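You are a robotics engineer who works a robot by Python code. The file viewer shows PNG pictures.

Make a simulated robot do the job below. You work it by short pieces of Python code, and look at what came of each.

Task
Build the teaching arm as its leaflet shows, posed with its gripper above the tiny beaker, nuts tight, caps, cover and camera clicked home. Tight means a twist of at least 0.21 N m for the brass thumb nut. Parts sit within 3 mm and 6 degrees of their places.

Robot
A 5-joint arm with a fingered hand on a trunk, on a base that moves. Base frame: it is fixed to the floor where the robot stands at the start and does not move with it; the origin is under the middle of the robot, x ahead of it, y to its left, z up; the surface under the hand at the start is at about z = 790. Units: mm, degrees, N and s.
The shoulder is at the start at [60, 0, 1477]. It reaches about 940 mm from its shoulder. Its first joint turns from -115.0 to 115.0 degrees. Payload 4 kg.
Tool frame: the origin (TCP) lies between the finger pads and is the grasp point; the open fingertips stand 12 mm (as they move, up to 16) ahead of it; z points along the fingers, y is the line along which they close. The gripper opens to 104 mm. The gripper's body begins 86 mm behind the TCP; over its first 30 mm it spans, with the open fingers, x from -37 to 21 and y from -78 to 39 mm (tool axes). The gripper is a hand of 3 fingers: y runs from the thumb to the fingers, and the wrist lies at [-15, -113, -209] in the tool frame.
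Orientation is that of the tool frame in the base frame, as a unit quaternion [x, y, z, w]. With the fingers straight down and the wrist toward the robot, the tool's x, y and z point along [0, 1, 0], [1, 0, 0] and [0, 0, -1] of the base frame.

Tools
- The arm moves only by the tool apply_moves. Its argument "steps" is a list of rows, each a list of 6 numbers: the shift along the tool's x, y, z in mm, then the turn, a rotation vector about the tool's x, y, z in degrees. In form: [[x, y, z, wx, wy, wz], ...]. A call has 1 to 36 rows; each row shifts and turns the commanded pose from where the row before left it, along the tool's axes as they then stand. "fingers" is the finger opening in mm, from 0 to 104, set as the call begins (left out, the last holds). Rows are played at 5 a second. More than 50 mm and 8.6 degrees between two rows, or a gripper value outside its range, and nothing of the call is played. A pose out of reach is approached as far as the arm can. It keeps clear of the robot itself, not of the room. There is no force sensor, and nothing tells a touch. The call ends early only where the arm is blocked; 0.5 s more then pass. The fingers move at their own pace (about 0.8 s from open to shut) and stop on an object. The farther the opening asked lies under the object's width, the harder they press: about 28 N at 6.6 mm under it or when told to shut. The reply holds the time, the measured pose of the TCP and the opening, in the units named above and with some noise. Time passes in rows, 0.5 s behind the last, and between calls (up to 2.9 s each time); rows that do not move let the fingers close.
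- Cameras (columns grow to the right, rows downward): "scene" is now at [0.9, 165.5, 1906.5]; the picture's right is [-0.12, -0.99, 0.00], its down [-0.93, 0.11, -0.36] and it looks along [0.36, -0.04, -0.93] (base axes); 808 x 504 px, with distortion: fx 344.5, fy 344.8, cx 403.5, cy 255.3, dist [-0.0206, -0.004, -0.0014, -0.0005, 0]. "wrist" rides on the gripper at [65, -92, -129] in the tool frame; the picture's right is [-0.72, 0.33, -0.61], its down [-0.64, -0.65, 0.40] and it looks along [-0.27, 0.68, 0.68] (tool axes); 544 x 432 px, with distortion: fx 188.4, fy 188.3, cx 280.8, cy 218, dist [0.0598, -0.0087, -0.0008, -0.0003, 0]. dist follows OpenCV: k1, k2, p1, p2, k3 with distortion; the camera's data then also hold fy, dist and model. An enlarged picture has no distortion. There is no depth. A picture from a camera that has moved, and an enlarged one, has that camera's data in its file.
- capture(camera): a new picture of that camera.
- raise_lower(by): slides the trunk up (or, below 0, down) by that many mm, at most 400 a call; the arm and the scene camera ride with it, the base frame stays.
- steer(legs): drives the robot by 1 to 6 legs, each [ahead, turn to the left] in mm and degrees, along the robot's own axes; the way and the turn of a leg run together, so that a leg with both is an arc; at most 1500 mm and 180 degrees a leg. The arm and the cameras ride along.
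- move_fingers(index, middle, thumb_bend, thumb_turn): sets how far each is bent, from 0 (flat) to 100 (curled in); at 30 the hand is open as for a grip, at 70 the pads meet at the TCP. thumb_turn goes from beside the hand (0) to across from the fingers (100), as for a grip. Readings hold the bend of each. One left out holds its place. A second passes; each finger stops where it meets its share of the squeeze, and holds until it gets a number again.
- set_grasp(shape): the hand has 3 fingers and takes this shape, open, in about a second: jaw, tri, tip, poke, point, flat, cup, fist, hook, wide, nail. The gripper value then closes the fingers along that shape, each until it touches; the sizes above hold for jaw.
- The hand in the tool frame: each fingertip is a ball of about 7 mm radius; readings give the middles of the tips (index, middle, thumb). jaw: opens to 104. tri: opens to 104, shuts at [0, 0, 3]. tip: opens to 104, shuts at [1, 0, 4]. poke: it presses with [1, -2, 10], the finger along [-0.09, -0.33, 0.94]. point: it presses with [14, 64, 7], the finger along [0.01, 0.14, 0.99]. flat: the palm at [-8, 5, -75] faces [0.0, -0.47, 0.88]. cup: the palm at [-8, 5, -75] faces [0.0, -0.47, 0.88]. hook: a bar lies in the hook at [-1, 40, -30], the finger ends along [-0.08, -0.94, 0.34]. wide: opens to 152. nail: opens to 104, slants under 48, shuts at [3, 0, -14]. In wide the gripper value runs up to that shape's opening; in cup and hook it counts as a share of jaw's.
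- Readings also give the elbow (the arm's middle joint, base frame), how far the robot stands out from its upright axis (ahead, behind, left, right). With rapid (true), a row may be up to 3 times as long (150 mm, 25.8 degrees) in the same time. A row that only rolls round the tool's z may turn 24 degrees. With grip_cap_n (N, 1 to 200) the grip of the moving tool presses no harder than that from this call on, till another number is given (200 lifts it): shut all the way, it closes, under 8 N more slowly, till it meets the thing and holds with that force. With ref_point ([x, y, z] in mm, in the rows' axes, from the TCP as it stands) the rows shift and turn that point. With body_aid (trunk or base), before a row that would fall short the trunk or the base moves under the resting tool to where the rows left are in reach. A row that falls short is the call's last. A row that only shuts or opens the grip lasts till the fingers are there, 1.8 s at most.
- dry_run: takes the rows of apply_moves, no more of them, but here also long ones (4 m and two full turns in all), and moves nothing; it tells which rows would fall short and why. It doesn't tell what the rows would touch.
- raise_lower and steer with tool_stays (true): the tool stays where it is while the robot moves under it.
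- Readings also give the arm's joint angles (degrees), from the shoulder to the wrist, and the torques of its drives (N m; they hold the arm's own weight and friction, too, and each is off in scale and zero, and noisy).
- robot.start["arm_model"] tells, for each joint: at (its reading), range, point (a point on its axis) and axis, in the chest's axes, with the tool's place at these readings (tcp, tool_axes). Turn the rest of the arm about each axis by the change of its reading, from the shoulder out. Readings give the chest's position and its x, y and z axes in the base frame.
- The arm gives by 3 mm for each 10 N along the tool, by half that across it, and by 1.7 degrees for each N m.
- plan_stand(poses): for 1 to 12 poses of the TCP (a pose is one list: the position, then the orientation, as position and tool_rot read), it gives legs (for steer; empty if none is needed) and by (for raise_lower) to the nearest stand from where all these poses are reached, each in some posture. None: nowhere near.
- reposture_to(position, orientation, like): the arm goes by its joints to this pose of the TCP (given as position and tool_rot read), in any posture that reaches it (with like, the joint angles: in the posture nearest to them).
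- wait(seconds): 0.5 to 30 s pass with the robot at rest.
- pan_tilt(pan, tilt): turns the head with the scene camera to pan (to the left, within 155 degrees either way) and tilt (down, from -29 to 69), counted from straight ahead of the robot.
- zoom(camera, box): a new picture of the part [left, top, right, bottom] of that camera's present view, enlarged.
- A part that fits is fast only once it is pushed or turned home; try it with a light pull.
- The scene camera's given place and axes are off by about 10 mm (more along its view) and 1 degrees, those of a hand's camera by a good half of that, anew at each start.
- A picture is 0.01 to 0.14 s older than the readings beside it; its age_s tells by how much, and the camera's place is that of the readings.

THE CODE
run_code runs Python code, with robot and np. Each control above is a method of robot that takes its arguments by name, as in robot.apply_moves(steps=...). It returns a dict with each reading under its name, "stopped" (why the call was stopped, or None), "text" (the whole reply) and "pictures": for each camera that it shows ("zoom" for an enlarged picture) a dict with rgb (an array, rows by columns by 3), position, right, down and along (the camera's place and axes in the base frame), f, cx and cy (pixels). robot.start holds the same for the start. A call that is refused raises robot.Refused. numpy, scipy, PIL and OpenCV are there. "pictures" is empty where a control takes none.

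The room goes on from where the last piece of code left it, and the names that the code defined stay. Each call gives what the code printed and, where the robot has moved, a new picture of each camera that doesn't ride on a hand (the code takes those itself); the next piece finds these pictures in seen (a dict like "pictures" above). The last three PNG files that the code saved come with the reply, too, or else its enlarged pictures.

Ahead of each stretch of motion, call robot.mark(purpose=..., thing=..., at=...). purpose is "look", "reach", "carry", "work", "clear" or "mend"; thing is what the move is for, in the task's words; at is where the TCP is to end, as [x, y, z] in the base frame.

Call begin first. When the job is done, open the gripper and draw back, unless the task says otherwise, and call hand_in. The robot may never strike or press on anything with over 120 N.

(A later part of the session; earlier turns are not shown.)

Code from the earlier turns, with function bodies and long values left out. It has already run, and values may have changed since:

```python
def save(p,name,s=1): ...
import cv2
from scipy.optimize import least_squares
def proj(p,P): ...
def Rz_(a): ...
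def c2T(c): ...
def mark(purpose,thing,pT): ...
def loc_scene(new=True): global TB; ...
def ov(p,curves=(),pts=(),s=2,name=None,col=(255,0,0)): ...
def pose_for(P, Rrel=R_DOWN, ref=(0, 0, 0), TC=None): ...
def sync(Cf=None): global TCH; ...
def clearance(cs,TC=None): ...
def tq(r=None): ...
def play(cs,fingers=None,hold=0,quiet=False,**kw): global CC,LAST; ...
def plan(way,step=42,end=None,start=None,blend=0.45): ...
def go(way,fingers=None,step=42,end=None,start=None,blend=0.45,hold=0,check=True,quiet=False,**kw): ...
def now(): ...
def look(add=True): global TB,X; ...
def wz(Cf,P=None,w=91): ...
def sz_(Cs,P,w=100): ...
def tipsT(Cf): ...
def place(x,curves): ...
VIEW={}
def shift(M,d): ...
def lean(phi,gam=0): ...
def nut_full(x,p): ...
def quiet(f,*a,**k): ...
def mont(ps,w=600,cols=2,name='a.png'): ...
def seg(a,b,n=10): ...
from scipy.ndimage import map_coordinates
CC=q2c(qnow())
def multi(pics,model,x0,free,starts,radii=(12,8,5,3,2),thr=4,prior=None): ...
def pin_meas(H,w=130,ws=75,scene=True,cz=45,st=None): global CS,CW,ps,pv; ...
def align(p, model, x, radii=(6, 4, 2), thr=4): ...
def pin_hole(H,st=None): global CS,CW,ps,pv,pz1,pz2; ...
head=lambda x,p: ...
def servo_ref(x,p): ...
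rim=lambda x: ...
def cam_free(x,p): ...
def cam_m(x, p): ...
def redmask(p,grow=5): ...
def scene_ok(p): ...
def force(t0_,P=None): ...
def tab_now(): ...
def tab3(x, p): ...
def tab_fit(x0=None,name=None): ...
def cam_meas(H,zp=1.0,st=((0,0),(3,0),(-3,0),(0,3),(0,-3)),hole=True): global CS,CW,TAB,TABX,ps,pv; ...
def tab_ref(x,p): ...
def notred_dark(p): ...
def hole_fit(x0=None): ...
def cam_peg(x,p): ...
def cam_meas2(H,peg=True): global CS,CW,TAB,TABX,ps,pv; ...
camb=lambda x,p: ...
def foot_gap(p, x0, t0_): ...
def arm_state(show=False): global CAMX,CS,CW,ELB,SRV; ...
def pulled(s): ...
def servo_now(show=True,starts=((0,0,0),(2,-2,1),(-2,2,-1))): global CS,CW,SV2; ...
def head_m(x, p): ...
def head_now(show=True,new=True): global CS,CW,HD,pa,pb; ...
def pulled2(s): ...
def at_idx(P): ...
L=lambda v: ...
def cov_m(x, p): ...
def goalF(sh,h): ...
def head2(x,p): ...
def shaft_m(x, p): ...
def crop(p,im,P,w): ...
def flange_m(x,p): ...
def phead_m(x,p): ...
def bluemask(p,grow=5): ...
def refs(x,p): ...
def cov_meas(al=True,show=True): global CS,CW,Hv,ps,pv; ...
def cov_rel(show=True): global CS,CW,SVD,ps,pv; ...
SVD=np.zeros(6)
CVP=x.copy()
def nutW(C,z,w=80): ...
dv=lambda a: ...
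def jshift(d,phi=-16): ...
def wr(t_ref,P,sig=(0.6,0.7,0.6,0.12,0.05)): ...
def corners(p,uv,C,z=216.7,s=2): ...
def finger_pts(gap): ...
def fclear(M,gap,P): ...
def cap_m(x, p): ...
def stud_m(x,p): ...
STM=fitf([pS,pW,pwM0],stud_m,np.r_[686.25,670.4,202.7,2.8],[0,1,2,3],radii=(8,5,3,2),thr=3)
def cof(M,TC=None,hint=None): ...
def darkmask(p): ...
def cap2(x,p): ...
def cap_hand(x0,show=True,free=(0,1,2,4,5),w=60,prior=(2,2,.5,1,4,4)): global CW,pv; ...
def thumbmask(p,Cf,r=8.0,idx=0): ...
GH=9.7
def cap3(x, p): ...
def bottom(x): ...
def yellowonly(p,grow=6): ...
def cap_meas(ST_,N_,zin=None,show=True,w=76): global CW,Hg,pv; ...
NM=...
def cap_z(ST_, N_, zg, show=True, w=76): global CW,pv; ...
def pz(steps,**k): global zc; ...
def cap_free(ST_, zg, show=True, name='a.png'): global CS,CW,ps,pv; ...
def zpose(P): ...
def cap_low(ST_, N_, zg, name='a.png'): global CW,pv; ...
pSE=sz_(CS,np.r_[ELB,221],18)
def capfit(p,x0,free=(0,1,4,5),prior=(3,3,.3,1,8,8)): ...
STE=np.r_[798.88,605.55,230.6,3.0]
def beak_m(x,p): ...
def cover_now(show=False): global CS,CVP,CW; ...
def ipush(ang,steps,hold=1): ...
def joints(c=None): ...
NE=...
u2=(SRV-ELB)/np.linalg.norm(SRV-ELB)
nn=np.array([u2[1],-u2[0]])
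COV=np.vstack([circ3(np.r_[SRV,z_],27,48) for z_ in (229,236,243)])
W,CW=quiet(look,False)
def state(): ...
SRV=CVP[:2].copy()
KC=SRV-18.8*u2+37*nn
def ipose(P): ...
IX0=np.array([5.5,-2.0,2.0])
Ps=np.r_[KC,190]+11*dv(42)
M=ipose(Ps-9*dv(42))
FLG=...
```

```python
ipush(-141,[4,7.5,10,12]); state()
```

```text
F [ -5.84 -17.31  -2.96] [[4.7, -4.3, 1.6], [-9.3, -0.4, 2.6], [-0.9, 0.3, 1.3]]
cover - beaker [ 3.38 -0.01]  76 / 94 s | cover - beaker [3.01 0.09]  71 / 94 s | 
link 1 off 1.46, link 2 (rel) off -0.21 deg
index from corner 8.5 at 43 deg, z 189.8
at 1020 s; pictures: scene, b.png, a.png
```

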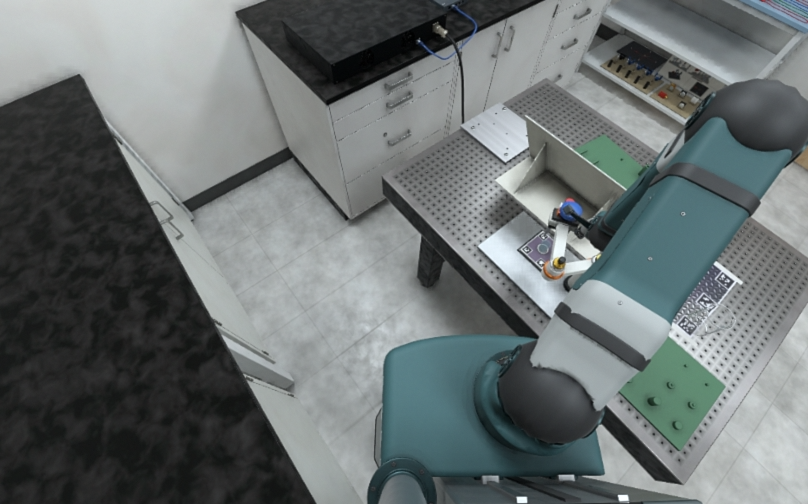

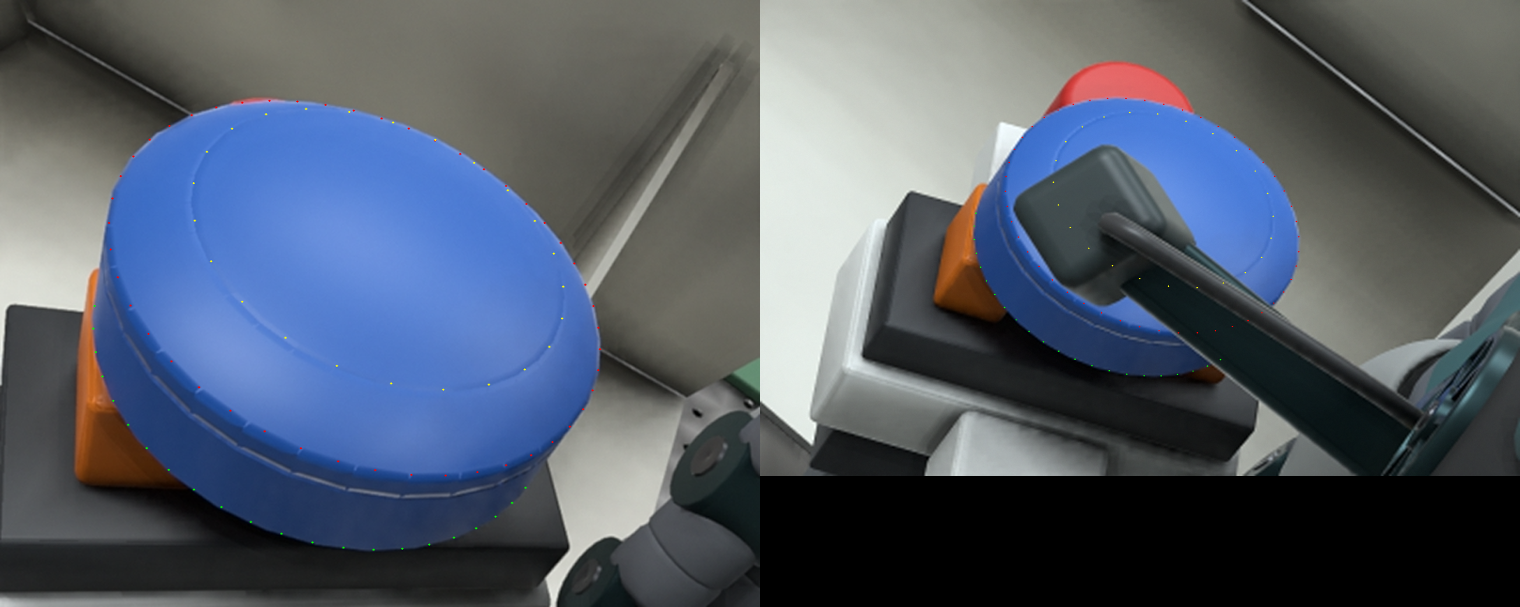

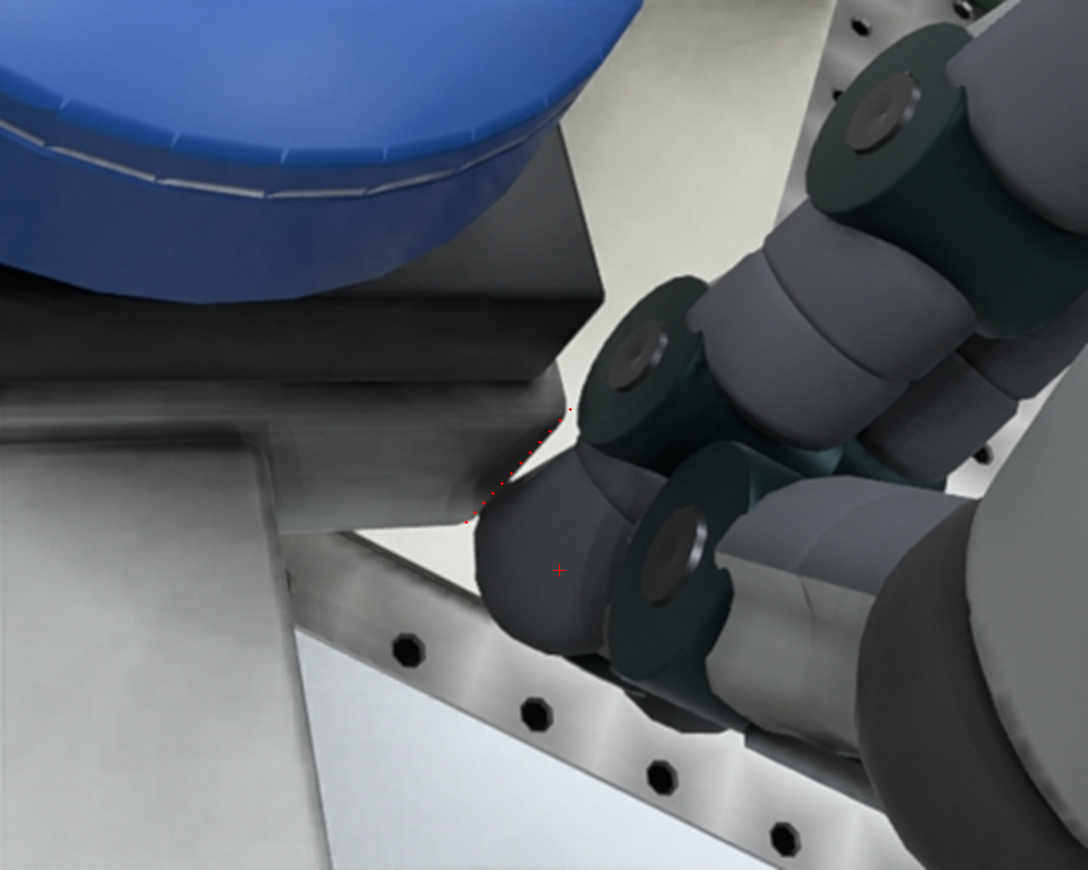

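```python
ipush(178,[2.2,4.2,6]); state()
```

```text
F [-10.24 -19.03  -2.47] [[5.1, -4.4, 0.4], [-9.3, -0.4, 2.6], [-0.9, 0.3, 1.3]]
cover - beaker [ 1.38 -0.15]  75 / 94 s | cover - beaker [ 1.   -0.11]  72 / 94 s | 
link 1 off 0.54, link 2 (rel) off -0.01 deg
index from corner 7.3 at 56 deg, z 190.6
at 1021 s; pictures: scene, b.png, a.png
```

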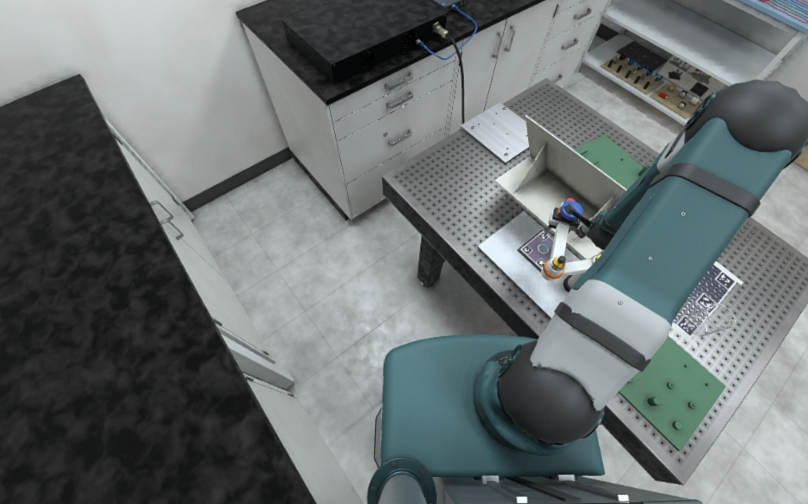

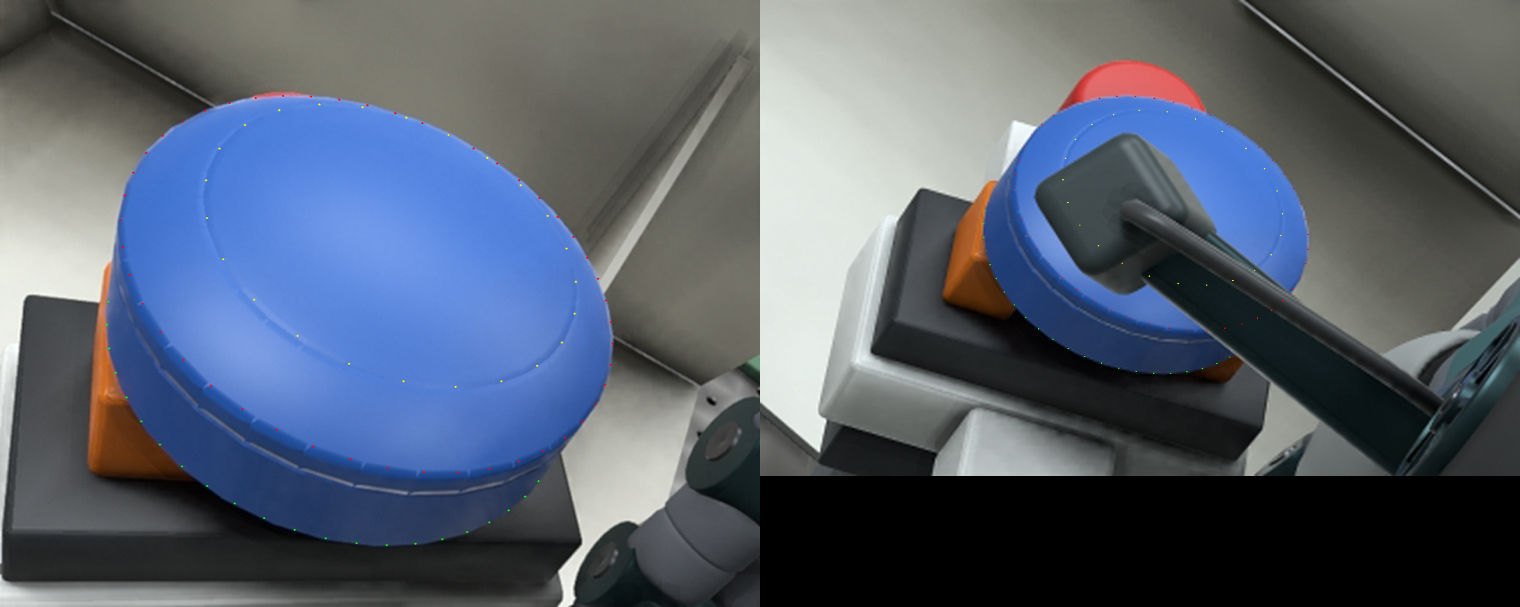

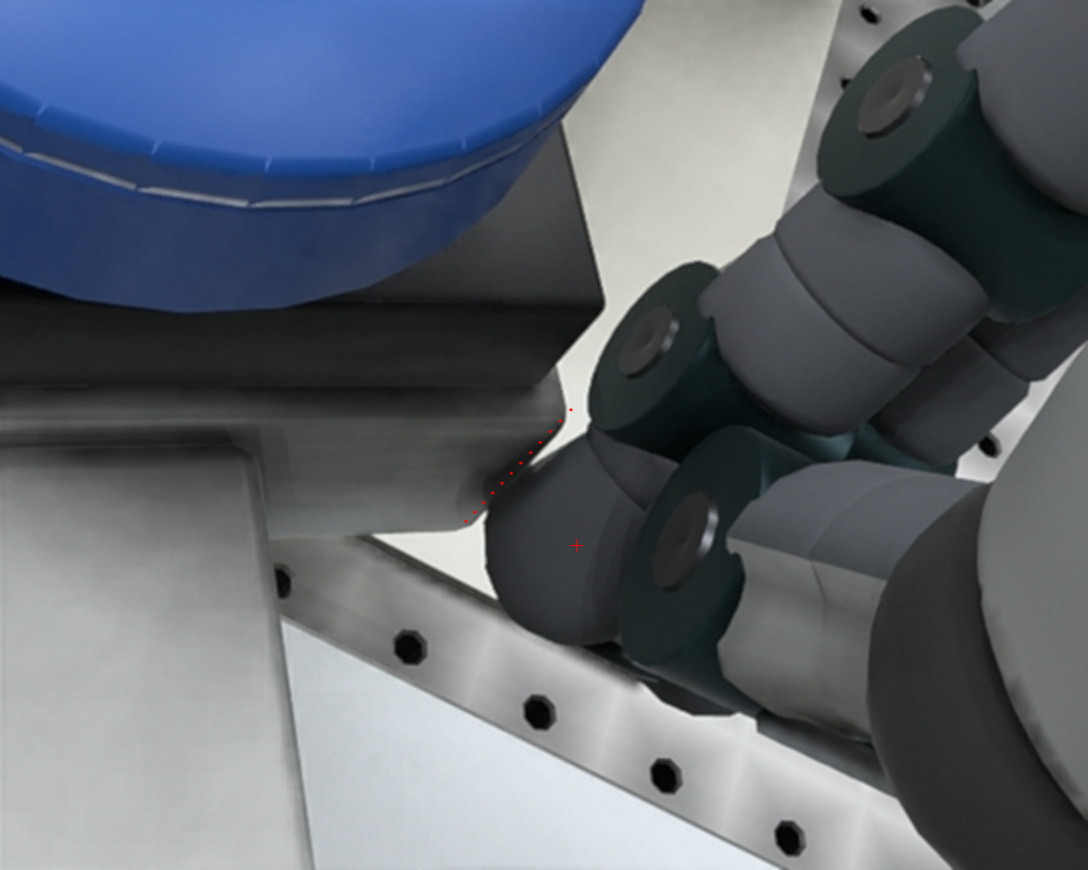

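```python
ipush(180,[1.6],hold=0)
mark('clear','teaching arm',now()[:3,3]+20*dv(45))
ipush(42,[4,9,14,19],hold=0); o=cover_now(True); joints()
```

```text
F [-10.25 -18.69  -2.36] [[5.1, -4.4, 0.4], [-9.3, -0.4, 2.6], [-0.9, 0.3, 1.3]]
F [1.26 1.46 2.55] [[5.7, -2.9, 1.9], [-9.3, -0.4, 2.6], [-0.9, 0.3, 1.3]]
cover - beaker [-0.4  1.2]  74 / 94 s | cover - beaker [-0.79  1.18]  63 / 94 s | 
link 1 off 0.08, link 2 (rel) off -0.54 deg
at 1023 s; pictures: scene, b.png
```

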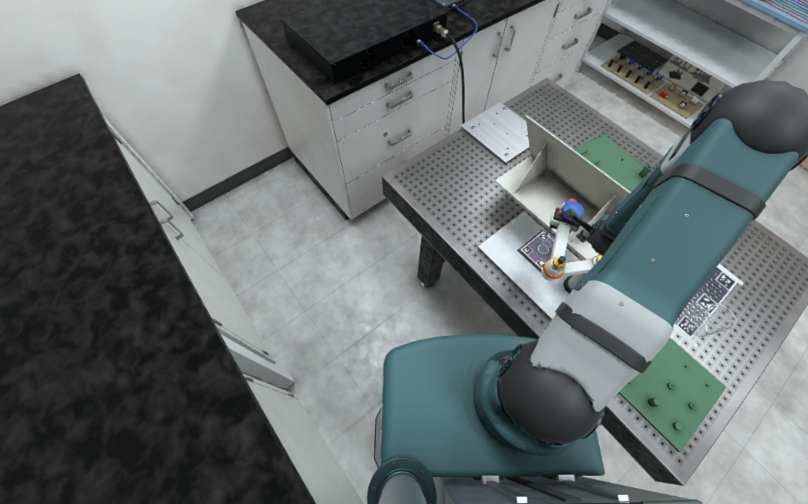

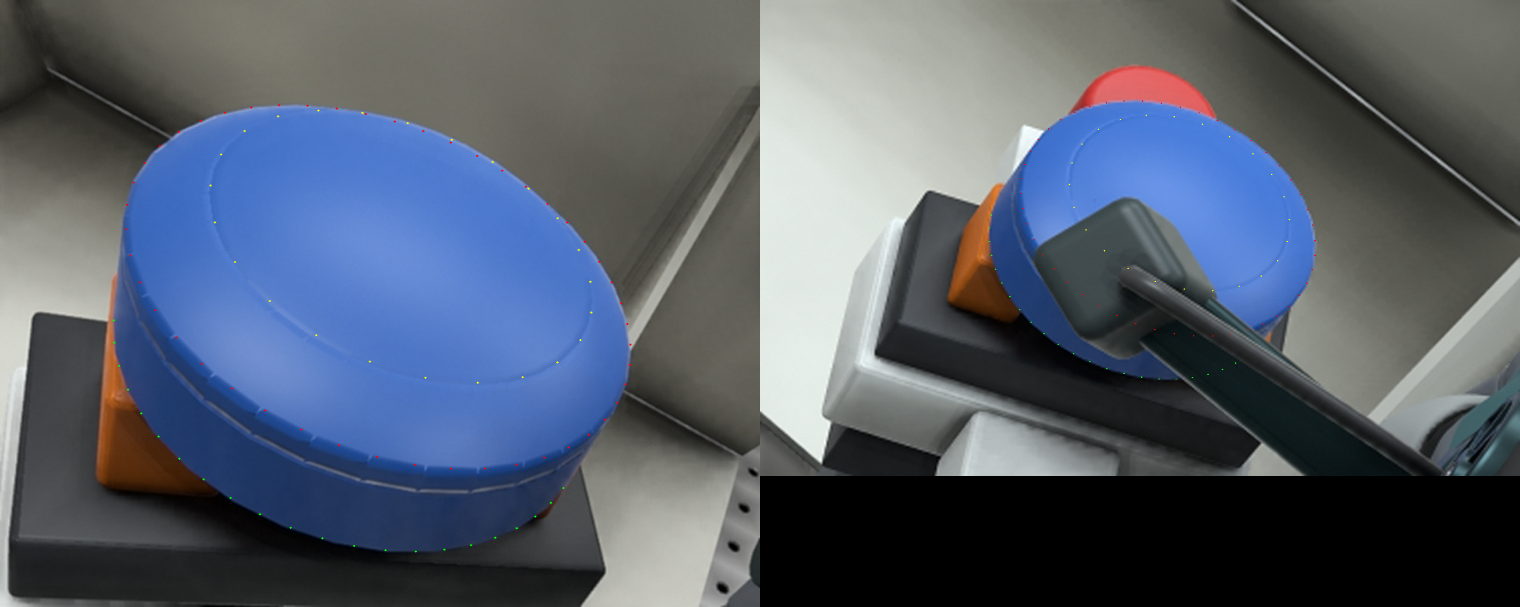

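```python
c1=cof(shift(now(),[0,6,85])); cE=np.array([-66,385,10,142.1,0.])
print(CC,c1,(TCH@c2T(cE))[:3,3])
cs=plan([c1,cE],step=44,start=14); print(len(cs),clearance(cs)); print(np.array([(TCH@c2T(c))[:3,3] for c in cs]).round().tolist())
```

```text
[ -38.49  384.07 -155.91  139.63   23.55] [-39.36 382.78 -70.91 139.63  22.88] [683.39 846.67 344.94]
10 {'leaflet': (100, 'palm'), 'post': (48, 'palm'), 'link1': (57, 'palm'), 'link2': (43, 'palm'), 'servo': (26, 'palm'), 'estud': (50, 'wrist')}
[[675.0, 592.0, 190.0], [675.0, 594.0, 211.0], [675.0, 598.0, 246.0], [670.0, 623.0, 279.0], [666.0, 664.0, 292.0], [664.0, 705.0, 304.0], [665.0, 746.0, 316.0], [670.0, 787.0, 327.0], [678.0, 824.0, 338.0], [683.0, 847.0, 345.0]]
at 1023 s; pictures: none, as the robot has not moved
```

```python
mark('clear','teaching arm',(TCH@c2T(cE))[:3,3])
play(cs[:4],quiet=True)
W,CW=quiet(look,False); FIN={'w_elbow':wz(CW,np.r_[799,605.5,220],90),'w_cover':wz(CW,np.r_[669,531,215],190),'w_main':wz(CW,np.r_[686,670,192],90)}
play(cs[3:7],fingers=80,quiet=True,grip_cap_n=200.)
W,CW=quiet(look,False); FIN['w_main2']=wz(CW,np.r_[686,670,192],70); FIN['w_all']=wz(CW,np.r_[715,600,180],260)
mont(list(FIN.values()),w=640,cols=2)
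```

```text
at 1025 s; pictures: scene, a.png
```

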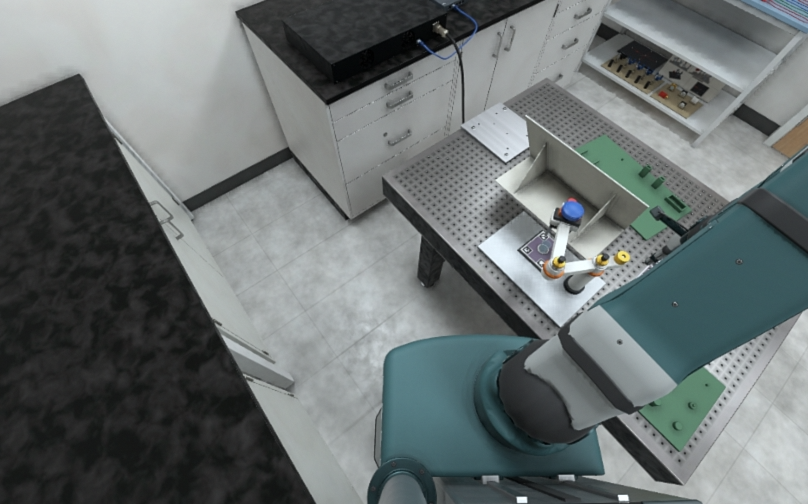

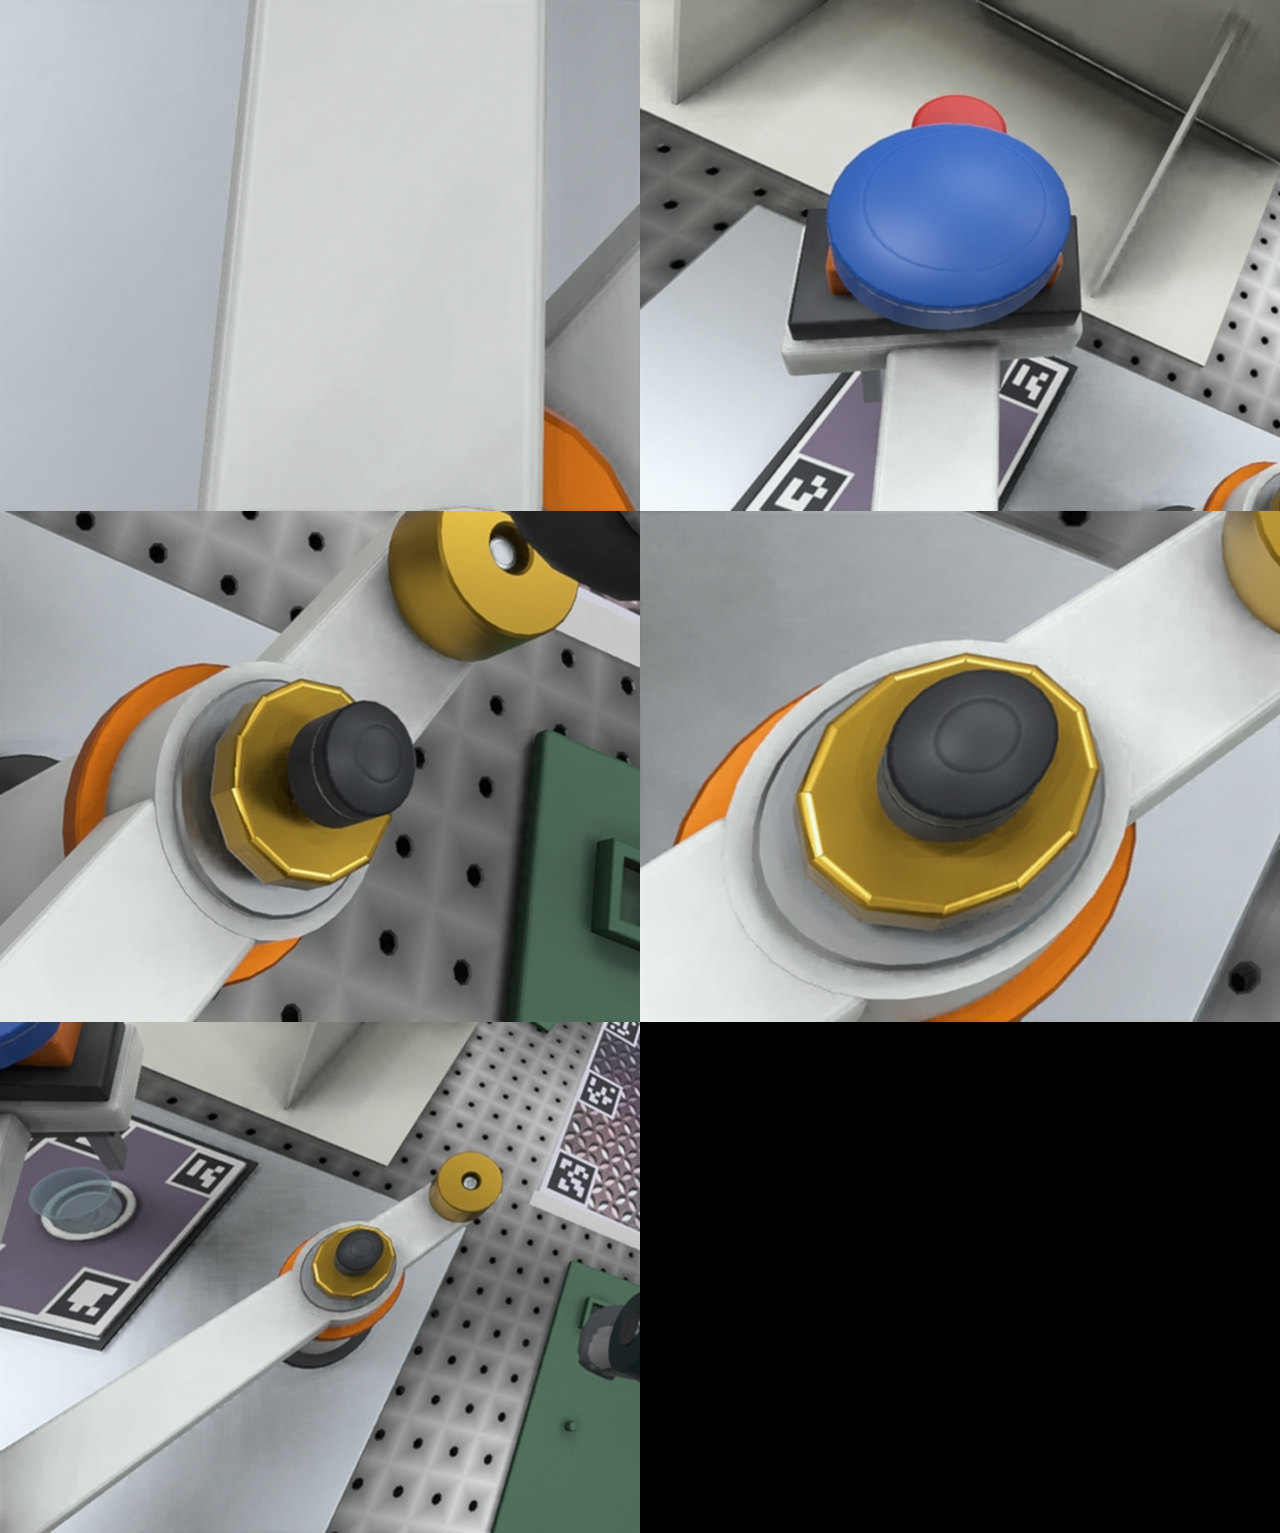

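```python
CS=quiet(loc_scene)[1]
pM=sz_(CS,[685.8,670.5,192],20); pE=sz_(CS,np.r_[799,605.5,221],18)
def nut_rot(pa,pb,C,z,skip):
    # turn of the nut's outline between two head pictures, leaving out the side that the cap hides
    g=np.array([(x,y) for x in np.arange(-17,17,0.25) for y in np.arange(-17,17,0.25) if 12.2<np.hypot(x,y)<16.2 and abs((np.degrees(np.arctan2(y,x))-skip+180)%360-180)>62])
    def ye(p,sg):
        v=p['rgb'].astype(np.float32); return cv2.GaussianBlur((np.minimum(v[...,0],v[...,1])-v[...,2])/(v.mean(2)+20),(0,0),sg)
    def sm(p,Q,im): U=proj(p,np.c_[Q,np.full(len(Q),z)]); return map_coordinates(im,[U[:,1],U[:,0]],order=1)
    v=np.zeros(3)
    for sg in (4,2,1.2):
        A,B=ye(pa,sg),ye(pb,sg); a=np.clip(sm(pa,g+C[:2],A),0,0.45)
        v=least_squares(lambda v: np.clip(sm(pb,g@Rz_(v[2])[:2,:2].T+C[:2]+v[:2],B),0,0.45)-a,v,loss='soft_l1',f_scale=0.05,x_scale=[.1,.1,.4]).x
    return v
print('main nut shift, turn',nut_rot(VIEW['studM'][0],pM,STM,188.6,180)); print('elbow nut shift, turn',nut_rot(pSE,pE,STE,217,187))
outs=[]
for p,N_,ST_ in ((pM,NM,STM),(pE,np.r_[STE[:2],217.08,23.1,NE[4:]],STE)):
    q=dict(p,mask=yellowonly(p)); n=multi([q],nut_full,N_,[0,1,3],[np.r_[a,b,0,0,0,0] for a,b in ((0,0),(.5,1))],radii=(6,4,2))
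    c=multi([p],cap3,np.r_[ST_[:2]+n[:2]-N_[:2],ST_[2]-9+GH,0,0,0],[0,1,2],[np.zeros(6)],radii=(6,4,2),thr=3,prior=[.03,.1,5,1,1,1]); print('cap depth %.2f'%(bottom(c)[2]-ST_[2])); outs.append(ov(p,nut_full(n,p)+cap3(c,p)))
ELB=n[:2].copy(); SVD[:]=0
pH=sz_(CS,np.r_[669,531,205],48); pAll=sz_(CS,[705,590,140],150)
xc=multi([pH,FIN['w_cover']],cov_m,CVP,[0,1,2,4,5],[np.zeros(6)],radii=(6,4,2),thr=3); print('cover - beaker',xc[:2]-[669.3,530.5],'z',xc[2],'link1 %.2f link2 %.2f'%(np.degrees(np.arctan2(ELB[1]-670.5,ELB[0]-685.75)),np.degrees(np.arctan2(xc[1]-ELB[1],xc[0]-ELB[0]))))
mont(outs+[pH,sz_(CS,[669,531,85],48)],w=790); save(pAll,'b.png',2)
```

```text
main nut shift, turn [-0.   -0.09  0.94]
elbow nut shift, turn [0.43 0.54 1.6 ]
fit [685.64 670.45 188.6   25.38   0.     0.    15.02  14.06   4.99   8.45] inl 90 / 124 sd [0.03 0.02 0.47]
fit [685.64 670.44 203.32   0.     0.     0.  ] inl 148 / 160 sd [0.02 0.01 0.03]
cap depth -9.08
fit [799.34 606.11 217.08  24.47   0.     0.    15.02  14.06   4.99   8.45] inl 83 / 124 sd [0.02 0.02 0.38]
fit [799.34 606.07 231.5    0.     0.     0.  ] inl 147 / 160 sd [0.01 0.01 0.04]
cap depth -8.80
fit [668.77 531.7  228.68   0.     0.38  -0.69  26.93  14.23  19.95  18.86] inl 143 / 188 sd [0.08 0.04 0.09 0.15 0.08]
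cover - beaker [-0.53  1.2 ] z 228.6805437581647 link1 -29.55 link2 -150.32
at 1025 s; pictures: a.png, b.png
```

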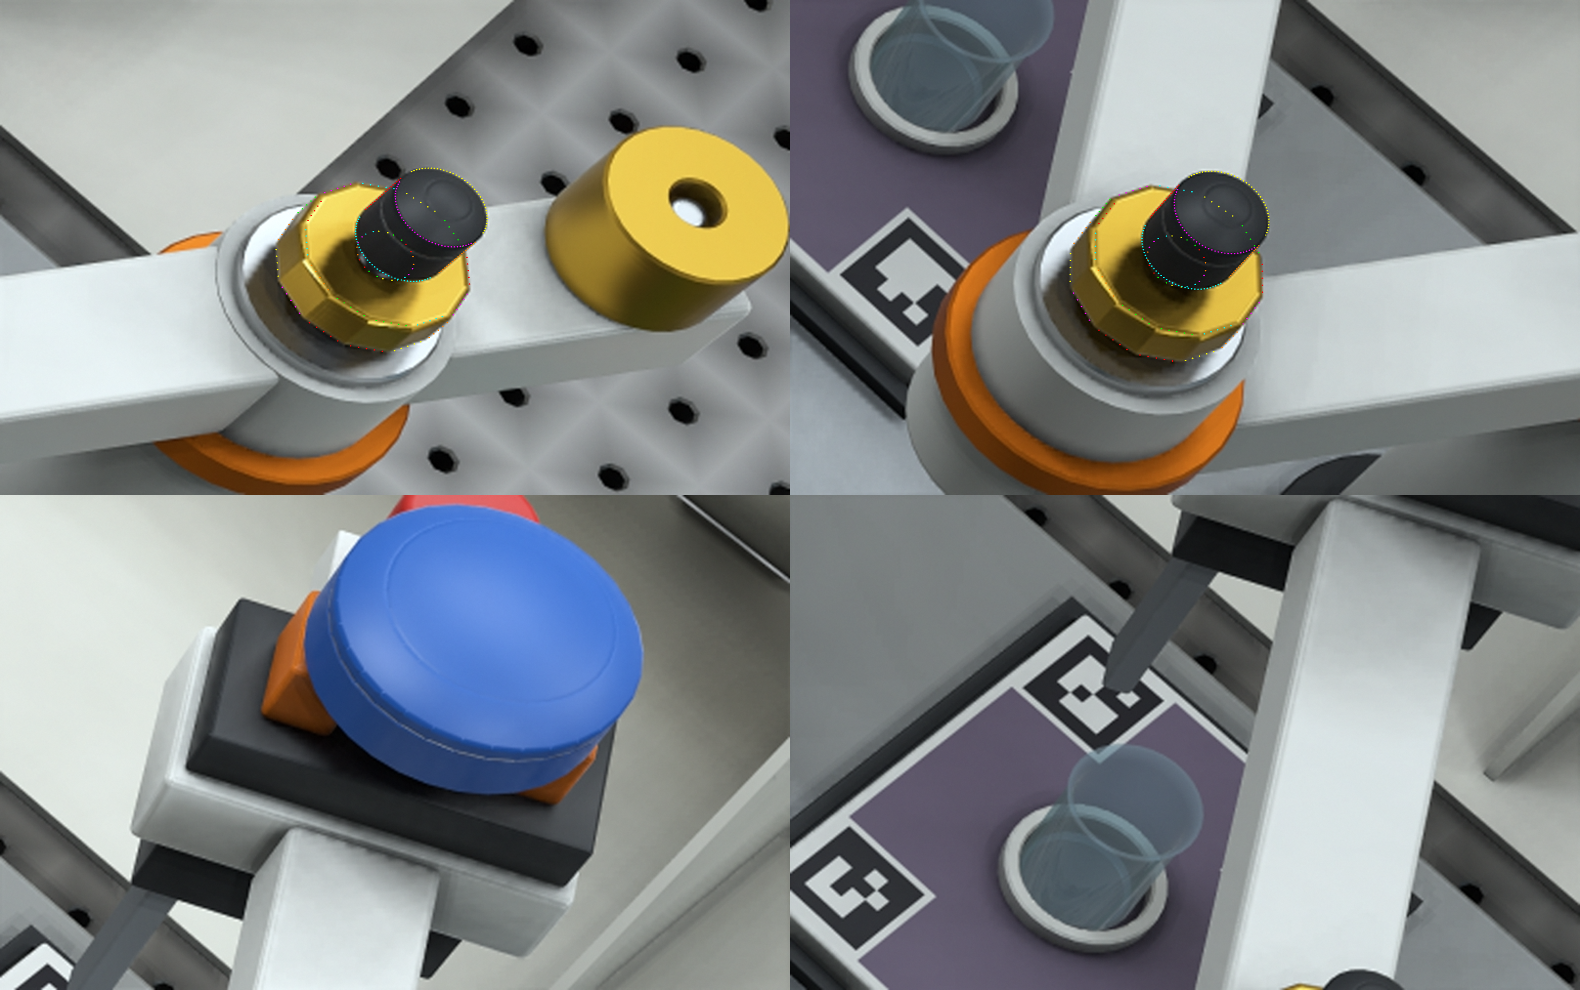

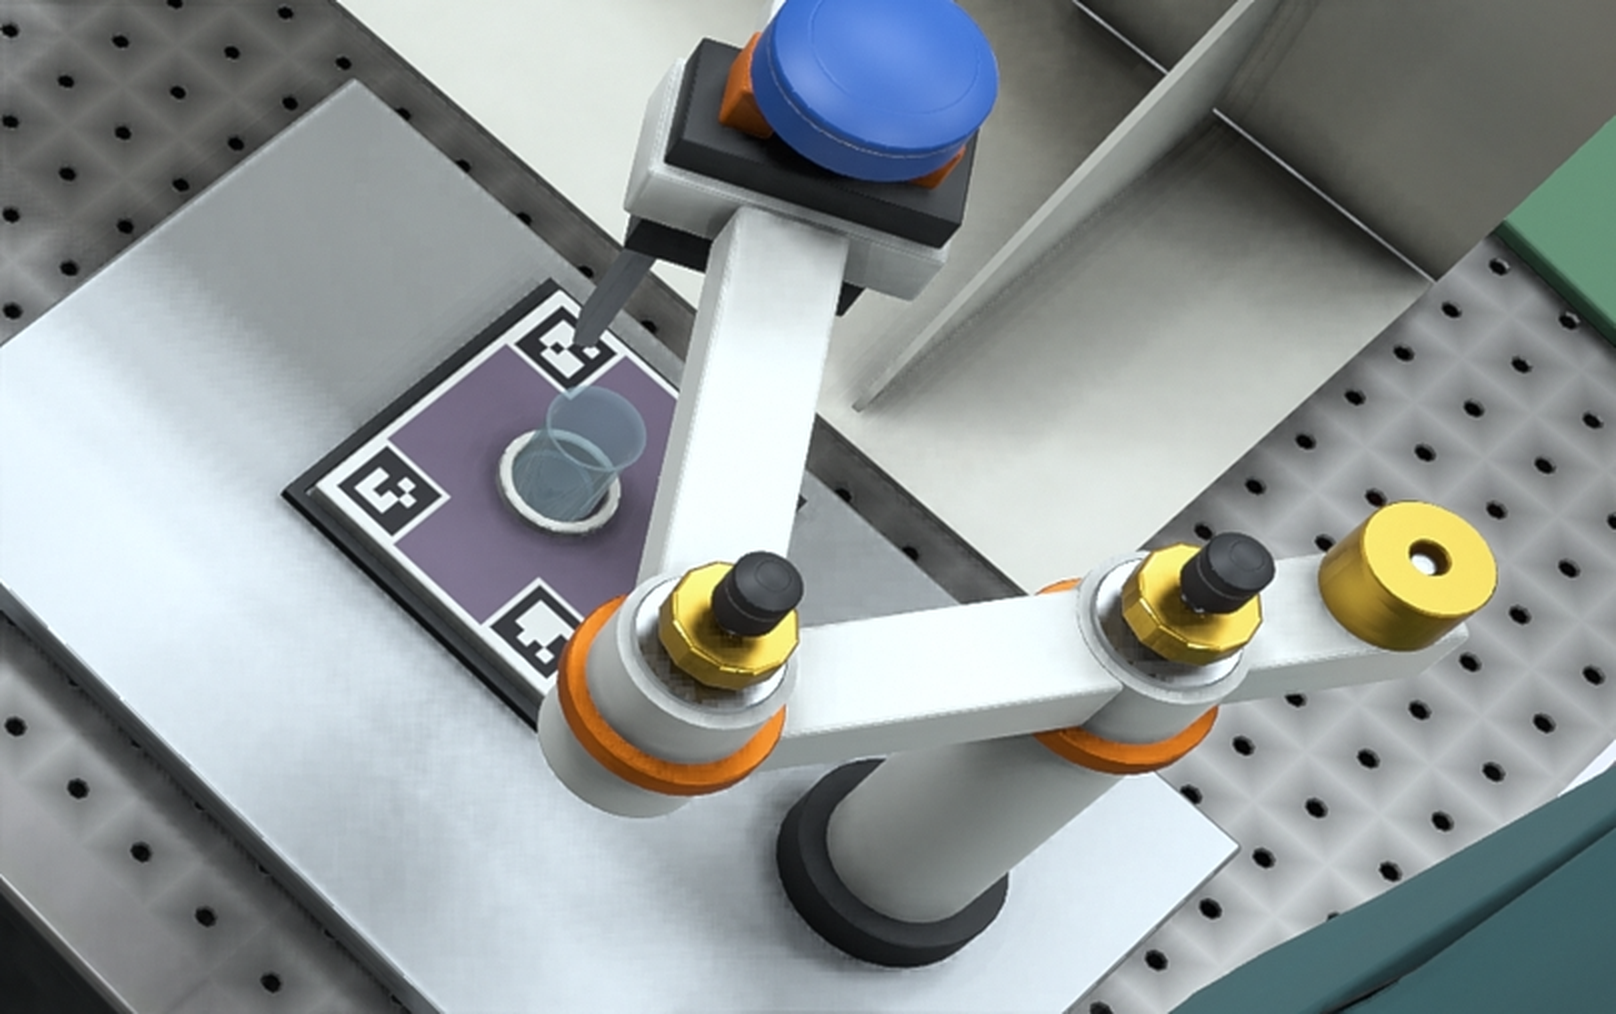

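```python
from PIL import Image
r = robot.capture(camera="scene")
p = r["pictures"]["scene"]
Image.fromarray(np.asarray(p["rgb"]).astype(np.uint8)).save("final_scene.png")
print({k:v for k,v in r.items() if k not in ("pictures","text")})
r2 = robot.capture(camera="wrist")
Image.fromarray(np.asarray(r2["pictures"]["wrist"]["rgb"]).astype(np.uint8)).resize((1088,864)).save("final_wrist.png")
```

```text
{'stopped': None, 'taken': ''}
at 1025 s; pictures: final_scene.png, final_wrist.png
```

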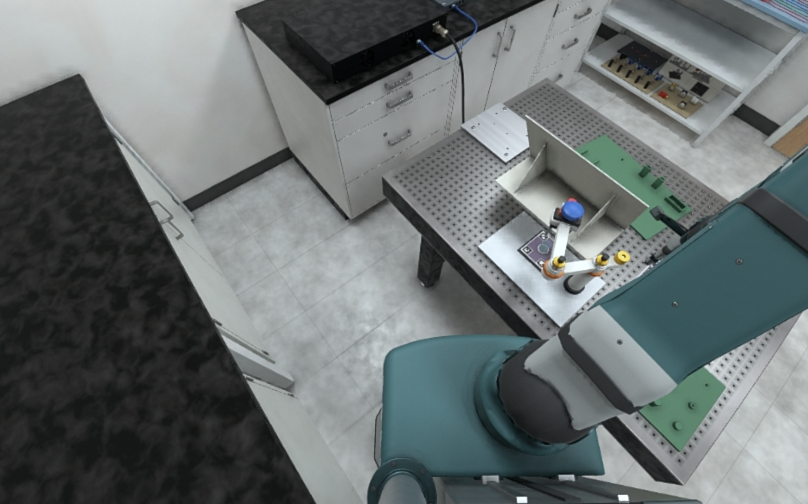

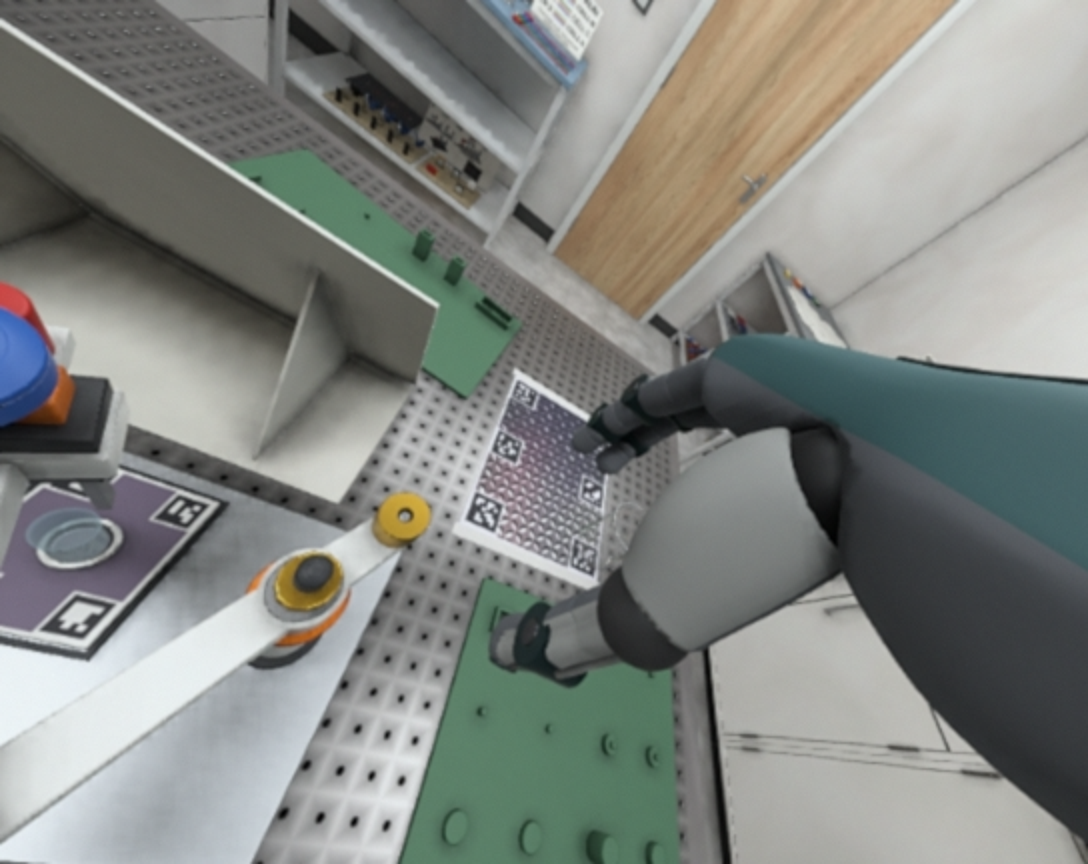

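Request:
hand_in()

```text
Handed in.
```

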